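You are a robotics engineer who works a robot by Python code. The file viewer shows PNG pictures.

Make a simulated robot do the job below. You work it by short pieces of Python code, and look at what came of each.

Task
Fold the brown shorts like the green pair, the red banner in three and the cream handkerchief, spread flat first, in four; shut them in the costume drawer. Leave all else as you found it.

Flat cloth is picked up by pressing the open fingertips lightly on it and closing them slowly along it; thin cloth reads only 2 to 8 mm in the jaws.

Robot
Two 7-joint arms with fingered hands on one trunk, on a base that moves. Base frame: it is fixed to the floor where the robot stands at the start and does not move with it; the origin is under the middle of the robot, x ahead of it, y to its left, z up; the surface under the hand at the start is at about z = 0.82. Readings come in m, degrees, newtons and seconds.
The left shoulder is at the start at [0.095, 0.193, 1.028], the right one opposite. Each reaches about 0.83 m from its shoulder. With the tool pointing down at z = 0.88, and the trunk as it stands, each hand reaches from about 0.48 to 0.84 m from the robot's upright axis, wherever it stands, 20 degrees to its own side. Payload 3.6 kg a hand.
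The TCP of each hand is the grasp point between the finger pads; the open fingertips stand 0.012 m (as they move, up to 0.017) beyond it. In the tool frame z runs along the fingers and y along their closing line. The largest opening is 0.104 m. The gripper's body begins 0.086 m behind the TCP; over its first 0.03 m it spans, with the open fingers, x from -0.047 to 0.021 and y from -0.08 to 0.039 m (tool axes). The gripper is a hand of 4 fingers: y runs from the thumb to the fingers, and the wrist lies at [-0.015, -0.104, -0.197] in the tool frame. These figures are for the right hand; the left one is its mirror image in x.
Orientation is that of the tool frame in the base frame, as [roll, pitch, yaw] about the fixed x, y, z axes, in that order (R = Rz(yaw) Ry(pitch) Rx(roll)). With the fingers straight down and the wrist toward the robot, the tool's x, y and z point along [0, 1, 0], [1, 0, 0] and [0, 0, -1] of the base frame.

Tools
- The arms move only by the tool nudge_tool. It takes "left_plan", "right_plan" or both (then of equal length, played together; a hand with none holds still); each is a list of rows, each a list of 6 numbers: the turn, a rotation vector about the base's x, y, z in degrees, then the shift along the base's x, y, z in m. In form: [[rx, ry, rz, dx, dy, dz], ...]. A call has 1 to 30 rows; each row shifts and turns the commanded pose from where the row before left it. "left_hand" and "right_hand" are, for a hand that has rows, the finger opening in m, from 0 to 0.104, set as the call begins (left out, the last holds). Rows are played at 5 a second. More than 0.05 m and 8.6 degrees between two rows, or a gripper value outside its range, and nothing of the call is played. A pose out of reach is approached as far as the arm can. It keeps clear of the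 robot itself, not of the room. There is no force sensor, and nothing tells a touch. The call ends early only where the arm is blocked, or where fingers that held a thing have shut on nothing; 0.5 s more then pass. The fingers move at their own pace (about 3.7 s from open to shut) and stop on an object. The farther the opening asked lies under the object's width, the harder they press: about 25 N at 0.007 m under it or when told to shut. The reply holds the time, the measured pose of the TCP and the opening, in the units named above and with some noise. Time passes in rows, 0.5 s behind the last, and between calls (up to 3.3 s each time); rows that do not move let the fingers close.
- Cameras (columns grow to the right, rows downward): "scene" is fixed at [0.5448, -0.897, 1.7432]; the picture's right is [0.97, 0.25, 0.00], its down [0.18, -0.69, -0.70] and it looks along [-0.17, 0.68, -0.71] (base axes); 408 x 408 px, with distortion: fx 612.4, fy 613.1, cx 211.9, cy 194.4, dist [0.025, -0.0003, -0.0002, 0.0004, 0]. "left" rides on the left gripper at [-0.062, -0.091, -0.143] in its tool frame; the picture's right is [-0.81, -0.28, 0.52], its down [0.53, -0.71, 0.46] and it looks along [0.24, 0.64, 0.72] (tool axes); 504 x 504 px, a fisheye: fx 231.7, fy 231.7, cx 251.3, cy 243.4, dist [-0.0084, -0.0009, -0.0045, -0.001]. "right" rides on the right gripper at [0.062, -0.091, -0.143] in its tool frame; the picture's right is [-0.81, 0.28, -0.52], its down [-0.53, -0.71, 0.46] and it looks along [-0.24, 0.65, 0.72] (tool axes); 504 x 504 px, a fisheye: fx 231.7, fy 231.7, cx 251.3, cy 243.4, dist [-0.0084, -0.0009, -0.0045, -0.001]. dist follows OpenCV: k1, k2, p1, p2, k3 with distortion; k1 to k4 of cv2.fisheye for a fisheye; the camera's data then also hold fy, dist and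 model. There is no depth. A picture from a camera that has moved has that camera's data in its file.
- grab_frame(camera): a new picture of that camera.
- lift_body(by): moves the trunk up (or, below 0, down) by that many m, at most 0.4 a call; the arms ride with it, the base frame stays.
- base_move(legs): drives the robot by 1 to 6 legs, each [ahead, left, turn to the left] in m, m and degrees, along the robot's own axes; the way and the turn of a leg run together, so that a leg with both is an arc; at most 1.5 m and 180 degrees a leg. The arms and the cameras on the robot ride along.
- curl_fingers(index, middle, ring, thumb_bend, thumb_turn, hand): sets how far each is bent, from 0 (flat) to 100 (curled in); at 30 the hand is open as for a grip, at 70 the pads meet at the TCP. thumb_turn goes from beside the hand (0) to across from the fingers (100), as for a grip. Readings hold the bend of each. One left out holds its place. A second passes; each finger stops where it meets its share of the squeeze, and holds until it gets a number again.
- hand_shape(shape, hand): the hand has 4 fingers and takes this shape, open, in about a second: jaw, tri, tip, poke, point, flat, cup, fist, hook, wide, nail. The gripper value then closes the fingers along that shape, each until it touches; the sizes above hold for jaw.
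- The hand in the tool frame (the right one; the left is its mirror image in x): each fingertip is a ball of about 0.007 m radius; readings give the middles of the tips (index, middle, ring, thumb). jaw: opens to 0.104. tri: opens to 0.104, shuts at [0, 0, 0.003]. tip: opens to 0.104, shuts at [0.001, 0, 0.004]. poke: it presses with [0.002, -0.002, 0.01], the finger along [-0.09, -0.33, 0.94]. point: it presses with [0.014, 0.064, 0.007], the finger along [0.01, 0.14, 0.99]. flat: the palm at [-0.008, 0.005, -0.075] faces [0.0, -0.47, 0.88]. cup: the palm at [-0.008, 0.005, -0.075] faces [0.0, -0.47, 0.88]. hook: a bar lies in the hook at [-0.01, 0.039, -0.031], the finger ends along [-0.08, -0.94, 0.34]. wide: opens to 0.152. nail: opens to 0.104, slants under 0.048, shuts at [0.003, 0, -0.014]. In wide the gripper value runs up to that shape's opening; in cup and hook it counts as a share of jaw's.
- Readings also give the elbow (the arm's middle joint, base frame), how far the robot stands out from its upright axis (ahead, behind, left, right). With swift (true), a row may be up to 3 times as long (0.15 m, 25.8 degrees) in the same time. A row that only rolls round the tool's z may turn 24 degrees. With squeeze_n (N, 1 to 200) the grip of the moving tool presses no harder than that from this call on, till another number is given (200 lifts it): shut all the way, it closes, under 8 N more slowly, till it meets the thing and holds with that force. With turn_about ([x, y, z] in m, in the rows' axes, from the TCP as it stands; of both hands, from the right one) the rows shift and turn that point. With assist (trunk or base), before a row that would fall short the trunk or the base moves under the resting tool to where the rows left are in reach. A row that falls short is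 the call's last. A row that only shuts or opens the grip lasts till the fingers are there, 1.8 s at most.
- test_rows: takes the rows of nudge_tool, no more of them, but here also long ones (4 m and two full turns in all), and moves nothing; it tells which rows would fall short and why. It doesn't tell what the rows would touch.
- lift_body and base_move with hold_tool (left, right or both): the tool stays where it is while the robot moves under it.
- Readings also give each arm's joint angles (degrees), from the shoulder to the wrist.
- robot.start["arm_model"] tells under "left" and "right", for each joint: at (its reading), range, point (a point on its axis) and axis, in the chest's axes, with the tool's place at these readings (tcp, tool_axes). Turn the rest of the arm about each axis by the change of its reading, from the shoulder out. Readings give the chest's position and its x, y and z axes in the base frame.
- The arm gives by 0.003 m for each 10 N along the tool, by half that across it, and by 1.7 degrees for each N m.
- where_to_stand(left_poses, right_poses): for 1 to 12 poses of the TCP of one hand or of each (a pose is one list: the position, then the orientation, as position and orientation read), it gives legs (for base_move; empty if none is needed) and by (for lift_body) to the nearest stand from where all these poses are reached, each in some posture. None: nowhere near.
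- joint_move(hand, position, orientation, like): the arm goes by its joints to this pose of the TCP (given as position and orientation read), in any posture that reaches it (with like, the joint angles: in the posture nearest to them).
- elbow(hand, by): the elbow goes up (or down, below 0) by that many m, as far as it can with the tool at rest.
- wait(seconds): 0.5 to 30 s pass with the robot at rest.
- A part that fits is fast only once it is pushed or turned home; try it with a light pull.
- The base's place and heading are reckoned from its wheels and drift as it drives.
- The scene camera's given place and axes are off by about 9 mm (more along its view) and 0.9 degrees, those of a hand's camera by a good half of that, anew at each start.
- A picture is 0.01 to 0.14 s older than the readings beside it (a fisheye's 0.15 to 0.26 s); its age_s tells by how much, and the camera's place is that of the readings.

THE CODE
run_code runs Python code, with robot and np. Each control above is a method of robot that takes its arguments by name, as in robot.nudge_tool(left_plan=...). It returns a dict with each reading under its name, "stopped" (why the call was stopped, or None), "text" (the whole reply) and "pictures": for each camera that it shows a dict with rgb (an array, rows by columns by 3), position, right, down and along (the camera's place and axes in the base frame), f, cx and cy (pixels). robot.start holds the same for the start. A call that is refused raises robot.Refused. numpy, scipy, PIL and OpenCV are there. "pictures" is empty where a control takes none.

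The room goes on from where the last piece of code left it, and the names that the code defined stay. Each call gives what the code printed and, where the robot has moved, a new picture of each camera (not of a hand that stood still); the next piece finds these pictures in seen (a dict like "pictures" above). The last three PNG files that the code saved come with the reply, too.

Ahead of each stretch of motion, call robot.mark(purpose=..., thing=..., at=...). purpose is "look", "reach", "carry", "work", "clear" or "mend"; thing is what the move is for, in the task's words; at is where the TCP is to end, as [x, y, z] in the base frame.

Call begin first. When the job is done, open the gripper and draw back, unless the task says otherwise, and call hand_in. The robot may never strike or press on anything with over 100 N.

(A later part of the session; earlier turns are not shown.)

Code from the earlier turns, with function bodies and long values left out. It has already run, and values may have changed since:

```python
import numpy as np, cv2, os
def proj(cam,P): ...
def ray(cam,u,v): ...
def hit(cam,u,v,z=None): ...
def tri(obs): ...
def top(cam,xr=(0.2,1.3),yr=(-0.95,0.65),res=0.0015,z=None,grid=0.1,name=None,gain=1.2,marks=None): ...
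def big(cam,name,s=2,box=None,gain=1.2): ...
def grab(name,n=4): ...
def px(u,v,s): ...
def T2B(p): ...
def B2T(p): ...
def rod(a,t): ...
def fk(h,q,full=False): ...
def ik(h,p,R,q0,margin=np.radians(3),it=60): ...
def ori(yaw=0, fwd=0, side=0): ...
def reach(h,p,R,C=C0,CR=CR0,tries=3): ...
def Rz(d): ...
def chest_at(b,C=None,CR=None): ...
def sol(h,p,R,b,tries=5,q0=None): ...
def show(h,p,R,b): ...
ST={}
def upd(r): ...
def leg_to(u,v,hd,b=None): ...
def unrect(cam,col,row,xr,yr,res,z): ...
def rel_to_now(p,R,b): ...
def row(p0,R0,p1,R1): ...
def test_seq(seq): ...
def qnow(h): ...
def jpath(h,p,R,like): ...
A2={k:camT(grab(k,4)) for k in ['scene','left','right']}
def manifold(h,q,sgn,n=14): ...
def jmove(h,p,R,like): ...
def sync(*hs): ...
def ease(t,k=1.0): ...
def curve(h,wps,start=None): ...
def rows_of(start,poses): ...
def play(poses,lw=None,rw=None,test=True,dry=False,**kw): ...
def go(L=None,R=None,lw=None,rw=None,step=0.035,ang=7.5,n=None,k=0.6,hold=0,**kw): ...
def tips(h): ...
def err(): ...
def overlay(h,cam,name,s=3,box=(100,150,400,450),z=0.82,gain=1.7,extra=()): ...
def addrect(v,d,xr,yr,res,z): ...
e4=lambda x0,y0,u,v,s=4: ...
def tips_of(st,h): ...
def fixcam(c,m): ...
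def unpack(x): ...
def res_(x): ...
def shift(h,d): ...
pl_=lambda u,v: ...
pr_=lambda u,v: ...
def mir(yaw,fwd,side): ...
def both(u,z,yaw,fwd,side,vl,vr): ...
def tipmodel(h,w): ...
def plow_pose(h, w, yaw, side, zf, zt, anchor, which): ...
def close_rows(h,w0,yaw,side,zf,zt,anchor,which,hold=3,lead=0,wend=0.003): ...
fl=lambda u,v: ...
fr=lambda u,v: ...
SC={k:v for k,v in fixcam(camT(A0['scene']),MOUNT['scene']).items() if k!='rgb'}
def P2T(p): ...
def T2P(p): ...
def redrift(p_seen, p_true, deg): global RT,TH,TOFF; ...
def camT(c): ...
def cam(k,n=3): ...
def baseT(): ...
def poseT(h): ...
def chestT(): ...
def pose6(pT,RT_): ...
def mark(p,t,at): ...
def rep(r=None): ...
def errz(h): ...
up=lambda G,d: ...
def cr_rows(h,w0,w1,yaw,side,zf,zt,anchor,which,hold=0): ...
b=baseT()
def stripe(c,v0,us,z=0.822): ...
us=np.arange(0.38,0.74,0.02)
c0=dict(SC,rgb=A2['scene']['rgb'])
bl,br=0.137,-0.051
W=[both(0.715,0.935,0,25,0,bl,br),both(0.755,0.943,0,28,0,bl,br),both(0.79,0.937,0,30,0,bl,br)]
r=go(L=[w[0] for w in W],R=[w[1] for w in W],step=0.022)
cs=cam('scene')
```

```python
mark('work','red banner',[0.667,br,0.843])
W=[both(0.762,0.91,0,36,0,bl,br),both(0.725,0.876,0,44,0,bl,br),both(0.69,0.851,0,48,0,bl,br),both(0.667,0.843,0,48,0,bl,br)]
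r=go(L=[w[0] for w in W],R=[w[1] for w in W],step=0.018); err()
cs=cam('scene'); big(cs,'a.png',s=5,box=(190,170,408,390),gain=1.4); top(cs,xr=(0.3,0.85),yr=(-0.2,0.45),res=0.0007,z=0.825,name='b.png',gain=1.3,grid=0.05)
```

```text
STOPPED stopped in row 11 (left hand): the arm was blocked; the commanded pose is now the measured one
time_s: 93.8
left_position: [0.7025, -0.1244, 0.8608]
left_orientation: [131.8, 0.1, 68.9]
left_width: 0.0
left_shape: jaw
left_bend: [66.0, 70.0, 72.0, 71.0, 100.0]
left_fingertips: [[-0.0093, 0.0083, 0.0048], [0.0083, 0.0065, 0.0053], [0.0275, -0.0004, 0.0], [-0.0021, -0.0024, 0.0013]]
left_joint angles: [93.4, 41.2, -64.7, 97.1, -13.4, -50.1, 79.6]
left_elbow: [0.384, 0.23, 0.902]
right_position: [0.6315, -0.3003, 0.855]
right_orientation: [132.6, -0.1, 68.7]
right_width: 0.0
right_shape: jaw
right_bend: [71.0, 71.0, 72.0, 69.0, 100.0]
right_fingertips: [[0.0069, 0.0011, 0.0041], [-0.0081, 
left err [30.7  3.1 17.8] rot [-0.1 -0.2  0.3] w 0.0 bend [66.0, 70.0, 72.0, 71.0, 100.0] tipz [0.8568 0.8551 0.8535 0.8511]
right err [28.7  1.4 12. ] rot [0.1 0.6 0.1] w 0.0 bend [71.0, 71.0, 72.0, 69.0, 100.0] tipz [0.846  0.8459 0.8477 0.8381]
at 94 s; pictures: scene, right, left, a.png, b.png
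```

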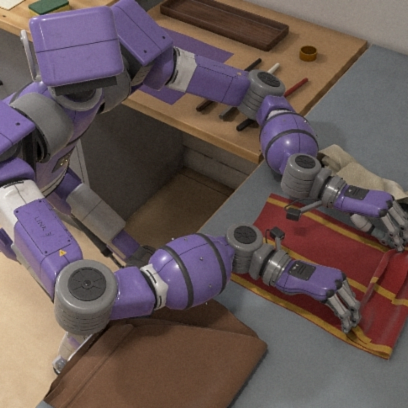

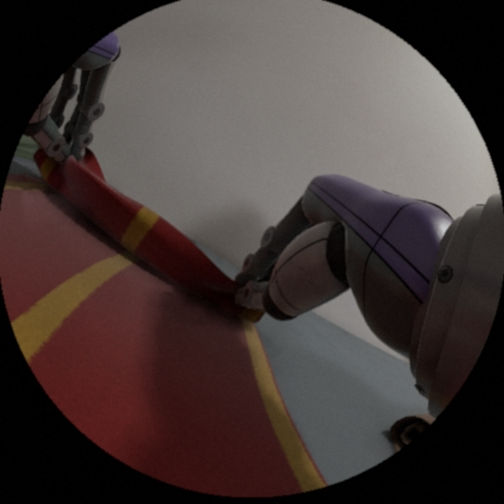

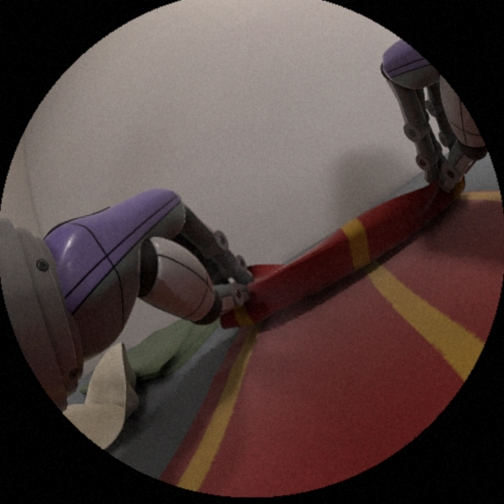

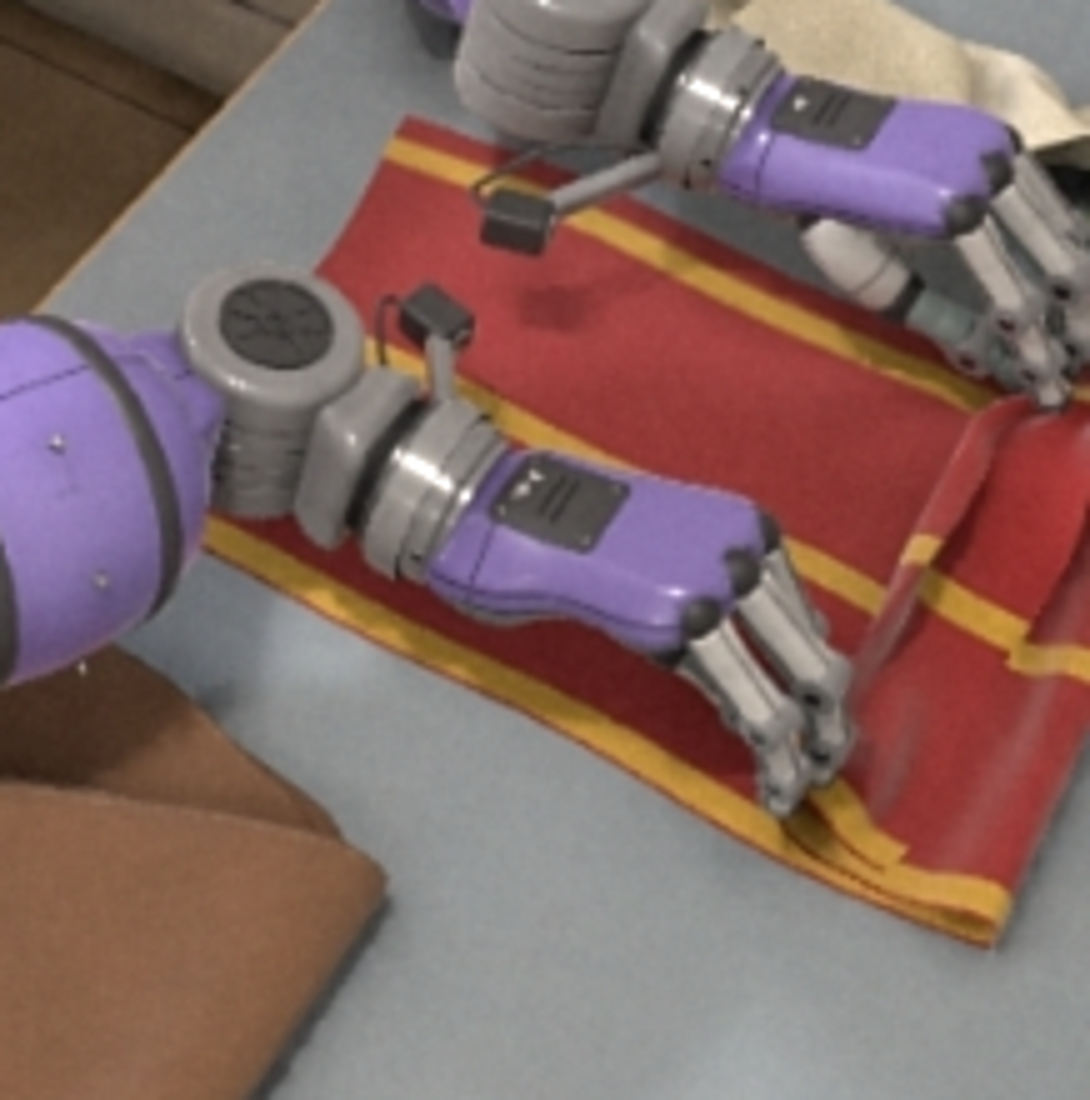

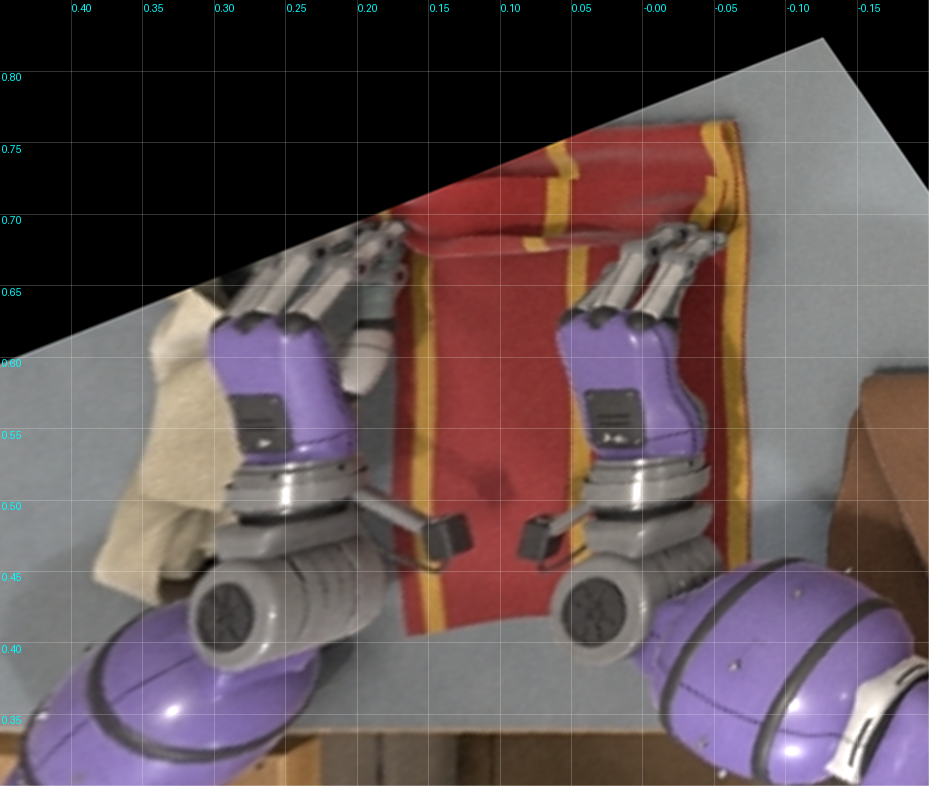

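```python
mark('mend','red banner',poseT('left')[0])
r=upd(robot.elbow(hand='left',by=0.10)); rep(r); sync()
def predict(h,poses):
    C,CR=chestT(); q=qnow(h); lo=9;le=9
    for p,R in poses:
        q,n=ik(h,CR.T@(np.array(p)-C),CR.T@R,q,it=20); _,_,P,_=fk(h,q,True); P=P@CR.T+C
        f=P[5]+0.4*(P[3]-P[5]); lo=min(lo,f[2]-0.075,P[5][2]-0.05); le=min(le,P[3][2]-0.06)
    return round(lo,3),round(le,3),np.round(np.degrees(q))
W=[both(0.684,0.848,0,42,0,bl,br),both(0.670,0.841,0,36,0,bl,br)]
print(predict('left',[w[0] for w in W]),predict('right',[w[1] for w in W]))
```

```text
t 95.1 base [-0.039 -0.026  0.3  ] chest [ 0.04  -0.027  1.041] bow 36.4
left [0.6977 0.1397 0.8617] z [ 0.75  0.   -0.67] y [0.67 0.   0.75] w 0.0 q [121.1, 43.4, -103.5, 97.1, -12.1, -55.0, 106.9] elb [0.3  0.36 1.  ]
right [ 0.6959 -0.0499  0.8553] z [ 0.74  0.   -0.68] y [ 0.68 -0.    0.74] w 0.0 q [112.3, 24.2, -92.0, 90.5, -10.1, -67.2, 95.9] elb [ 0.35 -0.32  0.96]
(np.float64(0.875), np.float64(0.948), array([ 126.,   45., -106.,  102.,    6.,  -54.,   98.])) (np.float64(0.864), np.float64(0.902), array([114.,  26., -90.,  95.,   5., -70.,  89.]))
at 95 s; pictures: scene
```

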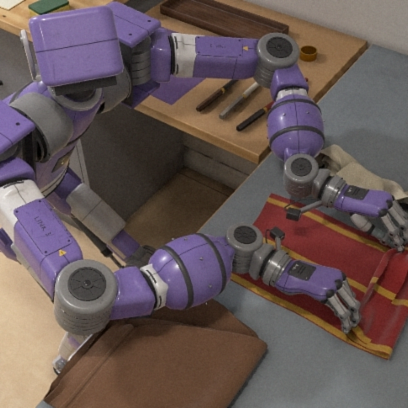

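```python
def tip_pose(h,w,R,anchor,zb,which):
    Q=tipmodel(h,w)@R.T; k=Q[:3,2].argmin() if which==0 else 3
    return np.array([anchor[0]-Q[which,0],anchor[1]-Q[which,1],zb+0.007-Q[k,2]]),R
mark('work','red banner',[0.67,br,0.841])
r=go(L=[w[0] for w in W],R=[w[1] for w in W],step=0.012)
if r is not None and not r.get('stopped'):
    S=[(0.679,0.838,30,0.005),(0.68,0.838,22,0.01),(0.682,0.836,14,0.016),(0.684,0.832,6,0.021),(0.684,0.828,0,0.026),(0.68,0.825,-3,0.03)]+[(u,0.8245,-4,0.03) for u in (0.67,0.656,0.641,0.626,0.611,0.597)]+[(0.585,0.828,-4,0.03),(0.575,0.842,-4,0.03),(0.565,0.862,-3,0.03),(0.555,0.88,-2,0.03)]
    Ls=[tip_pose('left',w,ori(0,f,0),(u,bl-0.006),z,0) for u,z,f,w in S]; Rs=[tip_pose('right',w,ori(0,f,0),(u,br+0.006),z,0) for u,z,f,w in S]
    print(predict('left',Ls),predict('right',Rs))
    mark('clear','red banner',Rs[-1][0])
    r=play({'left':Ls,'right':Rs},lw=0.03,rw=0.03); rep(r)
cs=cam('scene'); top(cs,xr=(0.3,0.85),yr=(-0.2,0.45),res=0.0007,z=0.824,name='b.png',gain=1.3,grid=0.05)
top(cam('right'),xr=(0.3,0.85),yr=(-0.2,0.45),res=0.0007,z=0.824,name='a.png',gain=1.7,grid=0.05)
```

```text
(np.float64(0.912), np.float64(0.976), array([ 153.,   48., -111.,  112.,   74.,  -67.,   67.])) (np.float64(0.893), np.float64(0.917), array([128.,  28., -80., 105.,  60., -92.,  74.]))
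t 100.7 base [-0.039 -0.026  0.3  ] chest [ 0.04  -0.027  1.041] bow 36.4
left [0.5325 0.1374 0.8913] z [-0.04  0.   -1.  ] y [ 1.    0.   -0.04] w 0.0315 q [151.0, 48.6, -109.0, 111.5, 73.0, -68.1, 66.8] elb [0.26 0.38 1.12]
right [ 0.5315 -0.0503  0.8909] z [-0.04 -0.   -1.  ] y [ 1.    0.   -0.04] w 0.032 q [126.8, 27.7, -78.9, 105.2, 59.2, -92.1, 74.2] elb [ 0.35 -0.34  1.04]
at 101 s; pictures: scene, right, left, b.png, a.png
```

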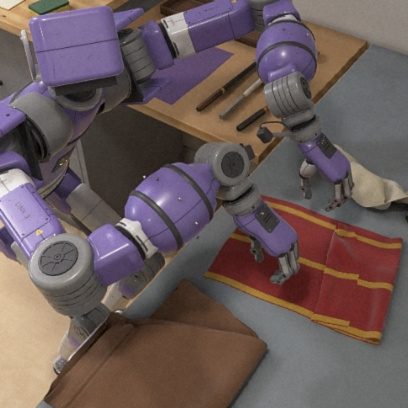

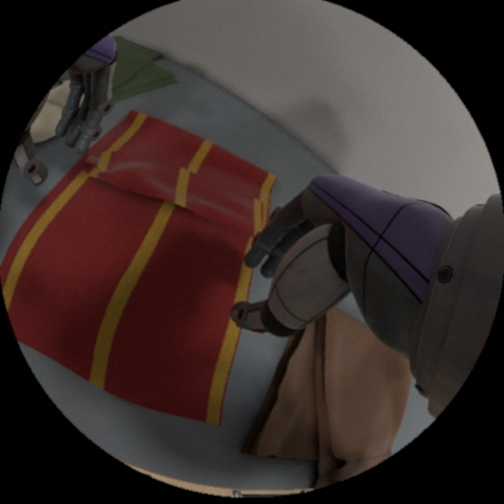

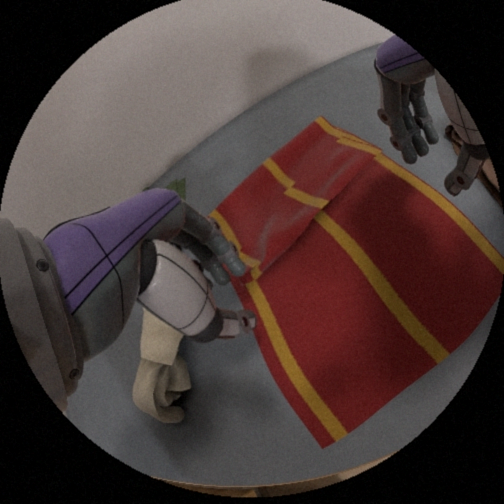

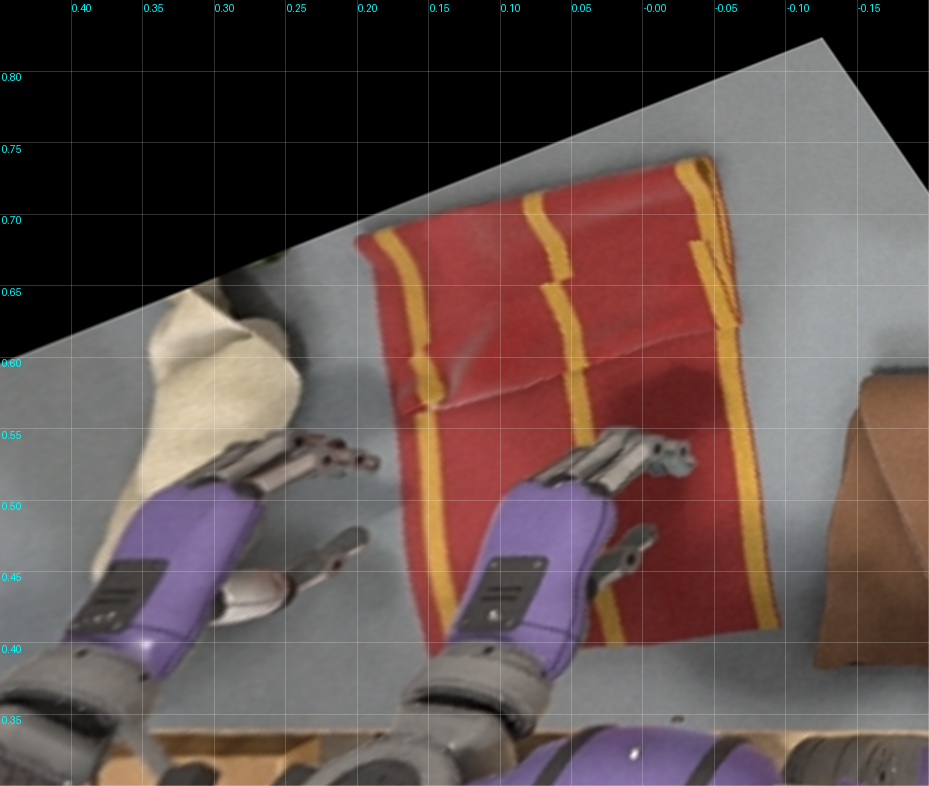

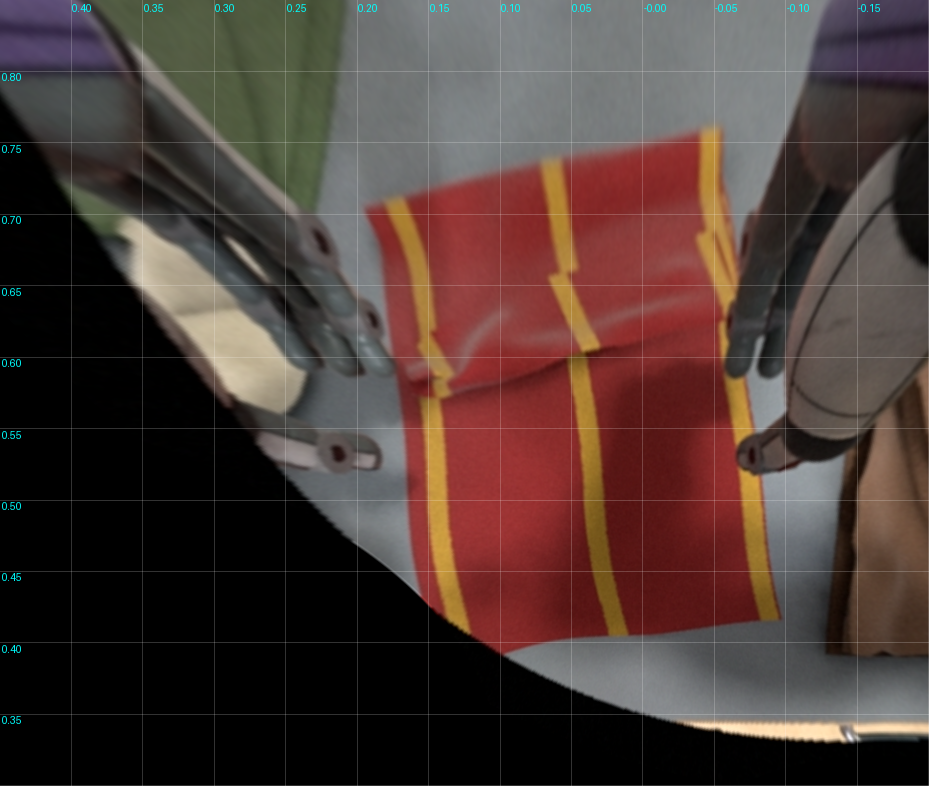

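```python
cs,cr_,cl=cam('scene',6),cam('right',6),cam('left',6)
big(cs,'a.png',s=8,box=(290,205,408,355),gain=1.5); big(cr_,'b.png',s=5.5,box=(70,95,290,255),gain=2.2); big(cl,'c.png',s=5.5,box=(195,105,395,300),gain=2.0)
```

```text
at 101 s; pictures: a.png, b.png, c.png
```

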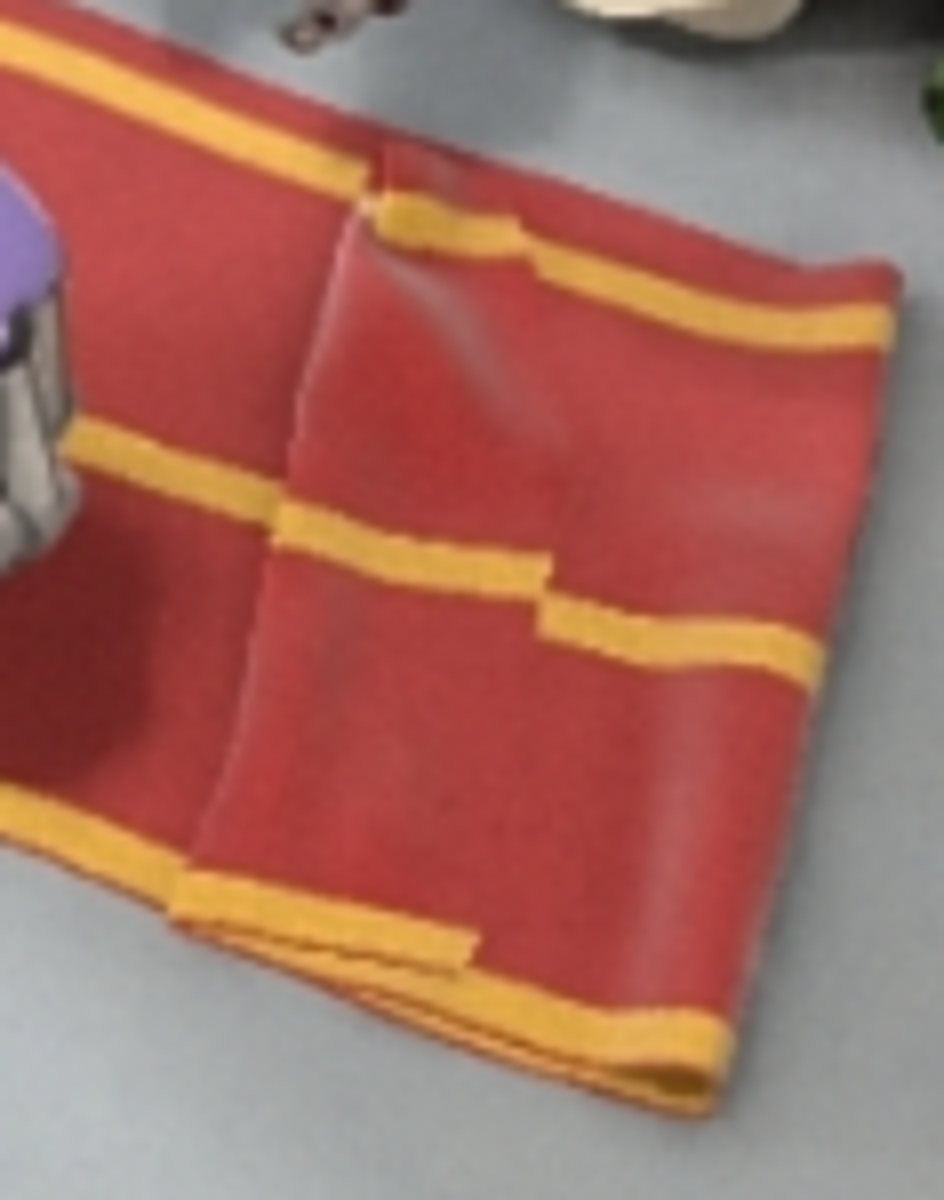

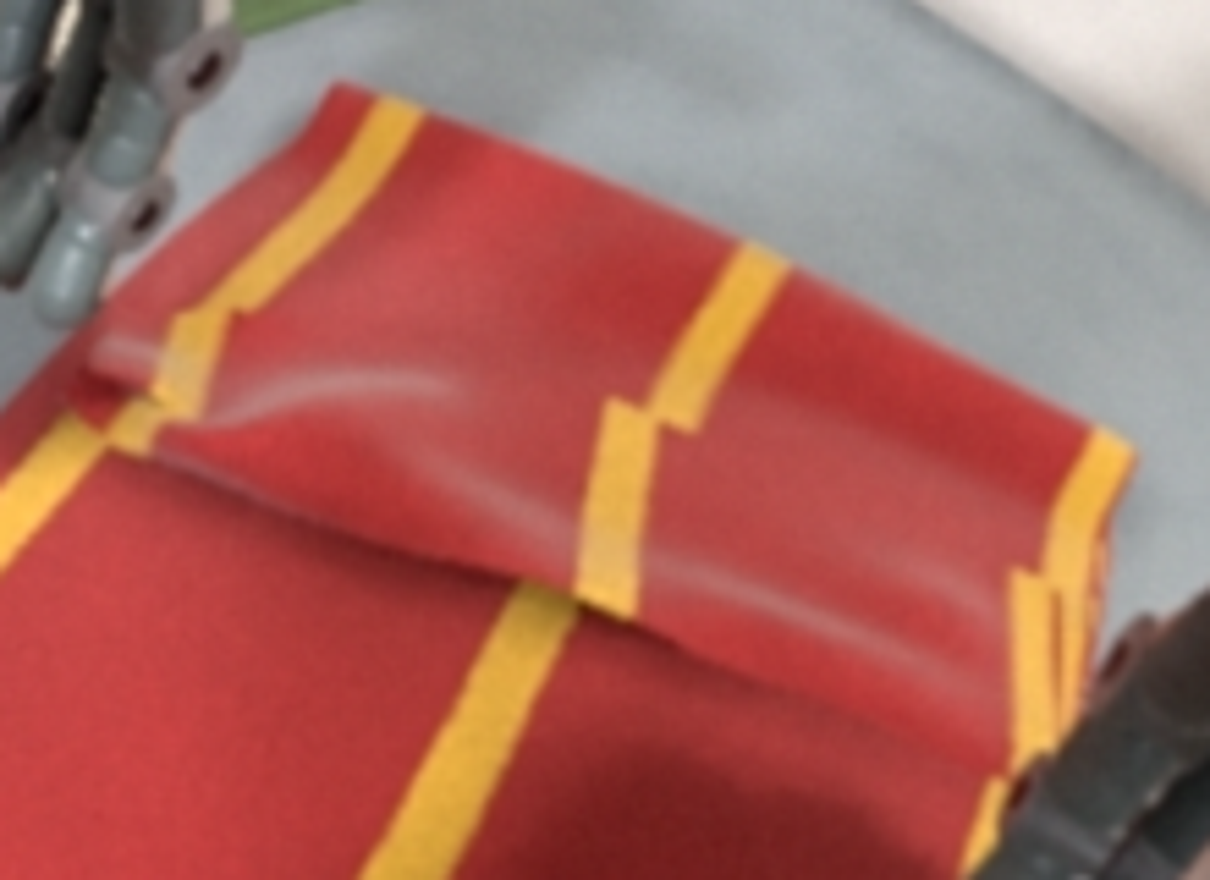

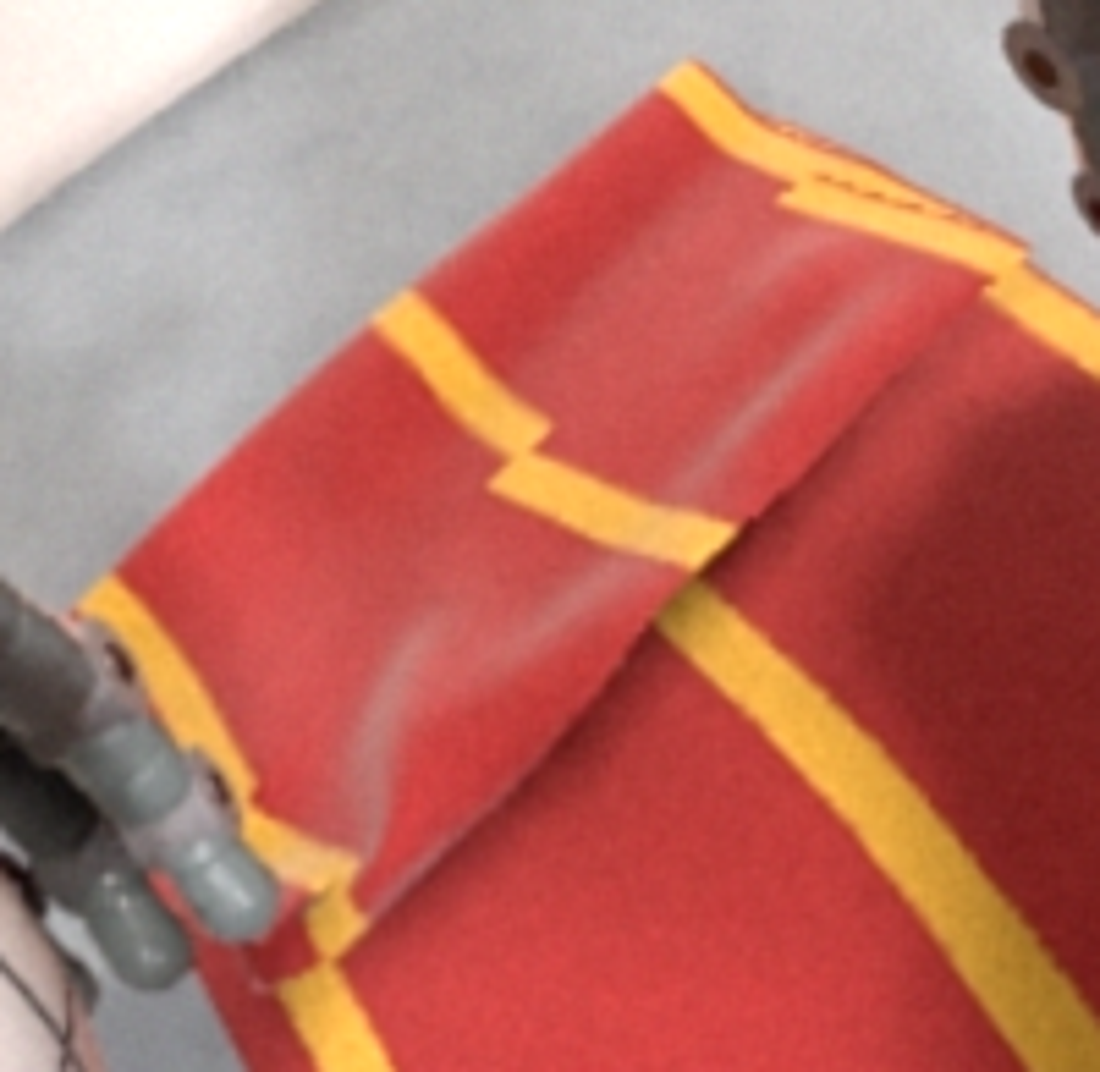

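```python
fr=lambda u,v:e4(70,95,u,v,5.5); fl=lambda u,v:e4(195,105,u,v,5.5); fs=lambda u,v:e4(290,205,u,v,8)
for n,a,b,c in [('fold Lstripe',(402,103),(97,592),(893,328)),('fold mid',(770,252),(393,303),(820,672)),('fold Rstripe',(1118,437),(678,75),(727,1045)),('flapedge mid',(632,407),(505,470),(545,578)),('flapedge R',(1033,576),(790,192),(475,950)),('flapfold mid',(607,607),(715,548),(277,522))]:
    print(n,np.round(tri([(cr_,*fr(*a)),(cl,*fl(*b))])[0],3),np.round(tri([(cr_,*fr(*a)),(cl,*fl(*b)),(cs,*fs(*c))])[0],3))
print('fold L corner',hit(cr_,*fr(338,80),0.833))
print('near L',hit(cl,323,448,0.822),'near R',hit(cr_,219,426,0.822),hit(cs,205,276,0.822))
```

```text
fold Lstripe [0.691 0.162 0.84 ] [0.692 0.164 0.84 ]
fold mid [0.717 0.06  0.84 ] [0.717 0.061 0.841]
fold Rstripe [ 0.743 -0.045  0.835] [ 0.737 -0.042  0.84 ]
flapedge mid [0.662 0.062 0.821] [0.653 0.061 0.83 ]
flapedge R [ 0.696 -0.044  0.817] [ 0.683 -0.04   0.828]
flapfold mid [0.605 0.035 0.827] [0.597 0.035 0.837]
fold L corner [0.69374145 0.18697851 0.833     ]
near L [0.38152447 0.14465653 0.822     ] near R [ 0.41548777 -0.09739262  0.822     ] [ 0.41354741 -0.09290707  0.822     ]
at 101 s; pictures: none, as the robot has not moved
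```

```python
mark('mend','red banner',[0.72,-0.02,0.83])
r=upd(robot.curl_fingers(hand='left',index=68,middle=68,ring=68,thumb_bend=27,thumb_turn=100))
r=upd(robot.curl_fingers(hand='right',index=68,middle=68,ring=68,thumb_bend=47,thumb_turn=100))
for h in['left','right']: print(ST[h+'_fingertips'],ST[h+'_bend'],ST[h+'_width'],ST[h+'_shape'])
def pose_tips(T_,yaw,side,zf,zt,anchor,which):
    T_=np.array(T_); best=None
    for f in np.arange(-40,60,0.25):
        R=ori(yaw,f,side); Q=T_@R.T; d=(Q[3,2]-Q[:3,2].min())-(zt-zf)
        if best is None or abs(d)<best[0]: best=(abs(d),R,Q,f)
    _,R,Q,f=best
    return np.array([anchor[0]-Q[which,0],anchor[1]-Q[which,1],zt+0.007-Q[3,2]]),R,f
GL=pose_tips(ST['left_fingertips'],11,0,0.8205,0.8205,(0.695,0.1486),0); GR=pose_tips(ST['right_fingertips'],11,0,0.8205,0.8205,(0.7313,-0.018),0)
print(GL[0],GL[2],GR[0],GR[2])
Lw=[(GL[0]+[-0.03,0,0.05],GL[1]),up(GL,0.028),GL[:2]]; Rw=[(GR[0]+[-0.03,0,0.05],GR[1]),up(GR,0.028),GR[:2]]
go(L=Lw,R=Rw,dry=True); print(predict('left',Lw),predict('right',Rw))
```

```text
[[-0.0056, 0.01, 0.0042], [0.0109, 0.0098, 0.0037], [0.0277, 0.0095, -0.0002], [0.0001, -0.0621, 0.0013]] [68.0, 68.0, 68.0, 30.0, 97.0] 0.057 fingers
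[[0.0062, 0.0099, 0.0043], [-0.0106, 0.0098, 0.0046], [-0.0281, 0.0109, 0.0005], [0.0004, -0.0386, 0.0034]] [67.0, 67.0, 67.0, 55.0, 100.0] 0.033 fingers
[0.6839609  0.15215903 0.83123703] 2.25 [ 0.72265774 -0.02599593  0.83190927] 1.5
N 9
TEST: every row is in reach
left fingertips at the last pose, as now bent (base frame): [[0.702, -0.116, 0.827], [0.705, -0.099, 0.827], [0.708, -0.082, 0.831], [0.632, -0.097, 0.827]]
right fingertips at the last pose, as now bent (base frame): [[0.675, -0.283, 0.826], [0.672, -0.3, 0.827], [0.67, -0.317, 0.831], [0.627, -0.281, 0.827]]
(np.float64(0.969), np.float64(1.014), array([ 138.,   30., -111.,   73.,   68.,  -57.,   64.])) (np.float64(0.946), np.float64(0.952), array([122.,   4., -79.,  42.,  61., -60.,  30.]))
at 103 s; pictures: scene, left
```

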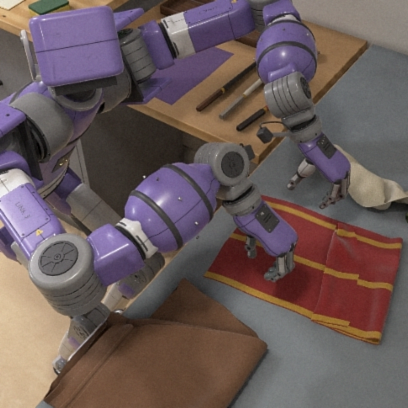

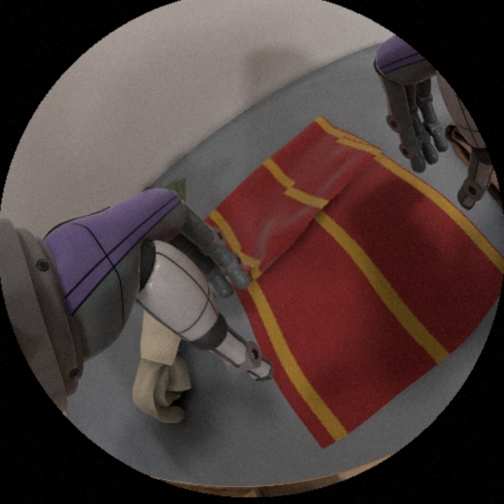

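```python
r=upd(robot.curl_fingers(hand='right',thumb_bend=53)); print(ST['right_fingertips'])
GL=pose_tips(ST['left_fingertips'],11,0,0.8207,0.8207,(0.700,0.1495),0); GR=pose_tips(ST['right_fingertips'],11,0,0.8207,0.8207,(0.737,-0.017),0)
Lw=[(GL[0]+[-0.03,0,0.05],GL[1]),up(GL,0.028),GL[:2]]; Rw=[(GR[0]+[-0.03,0,0.05],GR[1]),up(GR,0.028),GR[:2]]
r=go(L=Lw,R=Rw,step=0.03,k=1.0); err(); print(np.round(tips('left'),3),np.round(tips('right'),3))
big(cam('left'),'a.png',s=3,box=(130,100,504,420),gain=1.9); big(cam('right'),'b.png',s=3,box=(0,80,350,420),gain=2.1)
```

```text
[[0.0067, 0.0102, 0.0034], [-0.0106, 0.0098, 0.0046], [-0.0281, 0.0109, 0.0005], [-0.0004, -0.0303, 0.0027]]
left err [-0.2  0.2  1. ] rot [-0.1 -0.1  0.1] w 0.0566 bend [68.0, 68.0, 68.0, 34.0, 97.0] tipz [0.8218 0.8221 0.8259 0.8216]
right err [-1.6  0.8  2.4] rot [ 0.2 -0.1 -0. ] w 0.0251 bend [67.0, 69.0, 68.0, 55.0, 100.0] tipz [0.8244 0.824  0.8273 0.8231]
[[0.699 0.149 0.829]
 [0.696 0.166 0.829]
 [0.693 0.182 0.833]
 [0.628 0.141 0.829]] [[ 0.735 -0.016  0.831]
 [ 0.738 -0.034  0.831]
 [ 0.743 -0.05   0.834]
 [ 0.697 -0.031  0.83 ]]
at 106 s; pictures: scene, right, left, a.png, b.png
```

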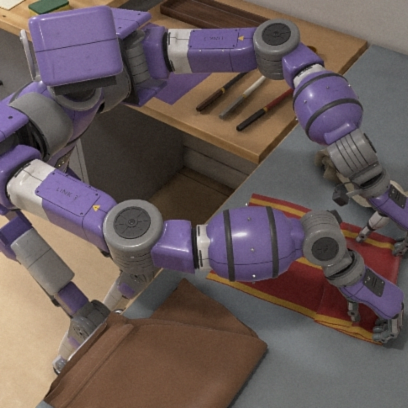

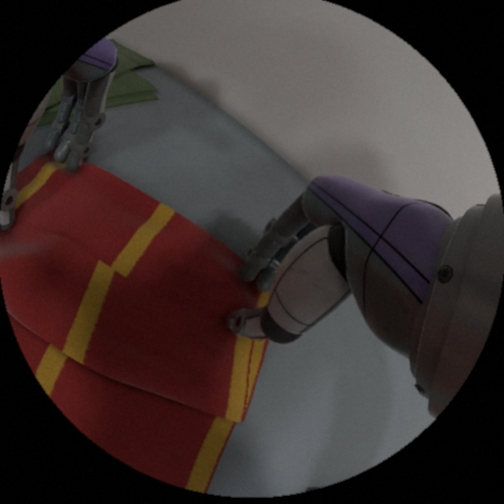

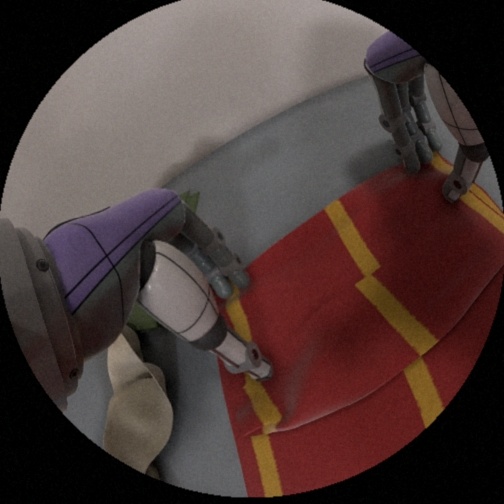

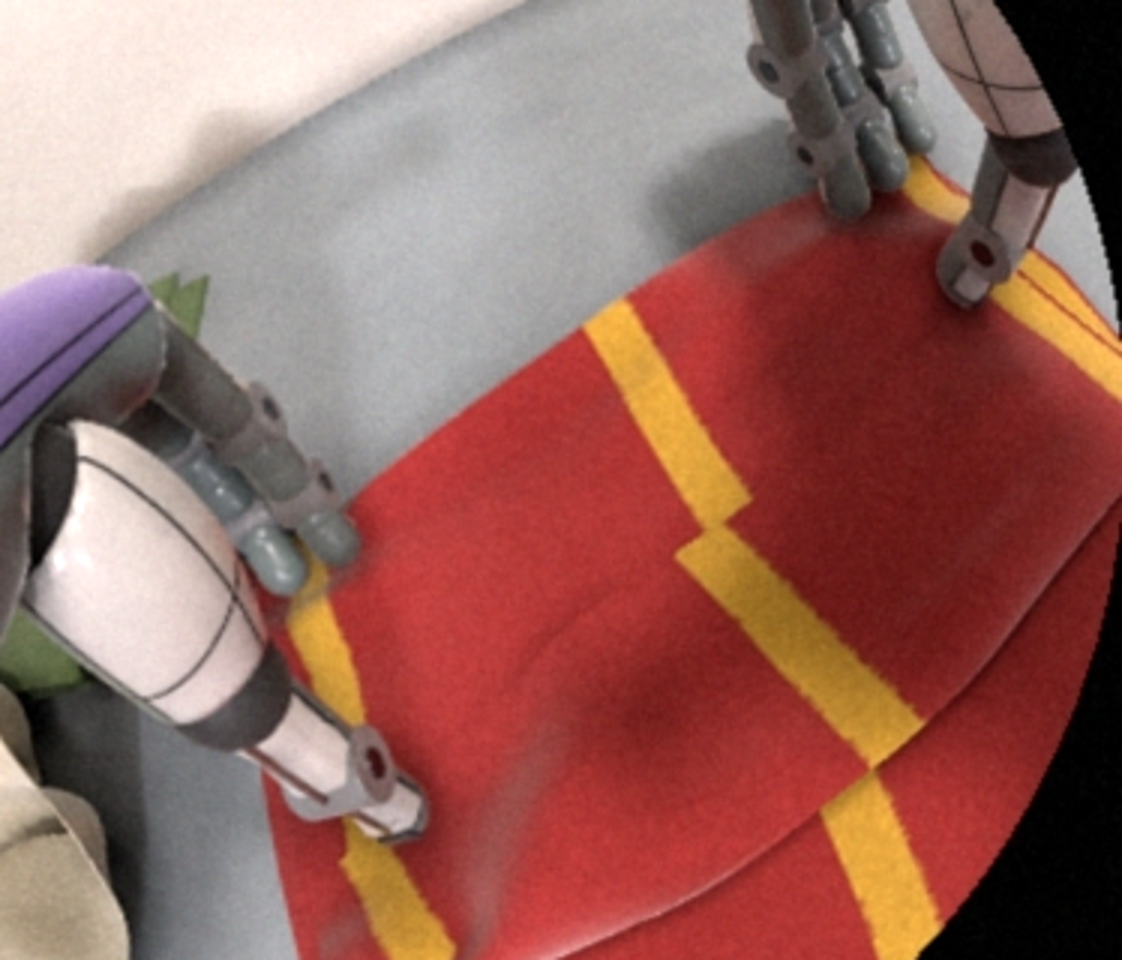

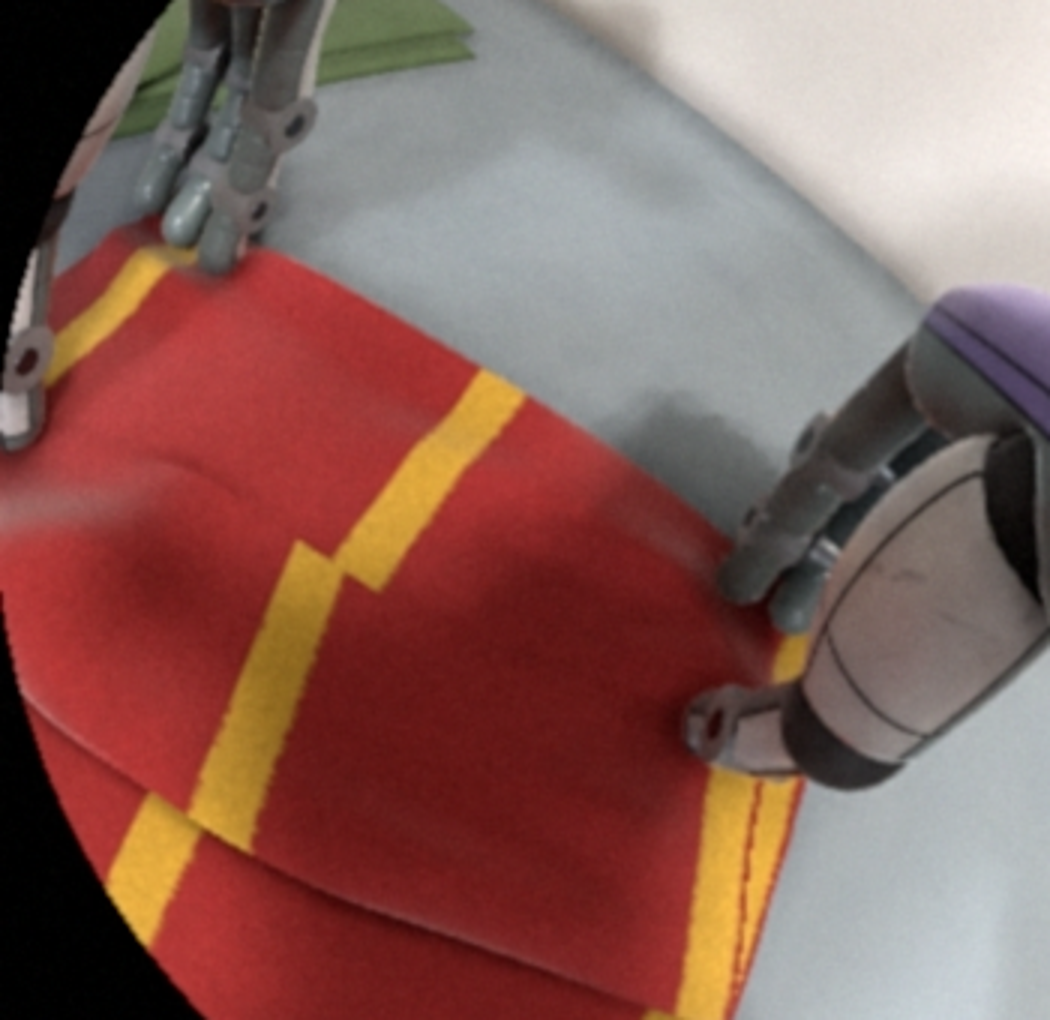

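```python
r=upd(robot.curl_fingers(hand='left',thumb_bend=50)); print(ST['left_bend'],ST['left_width'])
r=upd(robot.curl_fingers(hand='left',thumb_bend=68)); print(ST['left_bend'],ST['left_width'])
r=upd(robot.curl_fingers(hand='right',thumb_bend=68)); err()
big(cam('left',1),'a.png',s=3,box=(130,100,504,460),gain=1.9); big(cam('right',1),'b.png',s=3,box=(0,80,350,440),gain=2.1); big(cam('scene'),'c.png',s=5,box=(230,180,408,370),gain=1.5)
```

```text
[68.0, 68.0, 68.0, 54.0, 100.0] 0.0325
[67.0, 67.0, 68.0, 66.0, 100.0] 0.0117
left err [-0.5 -0.2  2.7] rot [-0.1  0.   0.1] w 0.0115 bend [67.0, 67.0, 68.0, 66.0, 100.0] tipz [0.8235 0.8233 0.8276 0.8233]
right err [-2.4  0.5  1.7] rot [ 0.1 -0.1 -0. ] w 0.0074 bend [67.0, 68.0, 68.0, 67.0, 100.0] tipz [0.8218 0.8232 0.8266 0.8228]
at 109 s; pictures: scene, right, left, a.png, b.png, c.png
```

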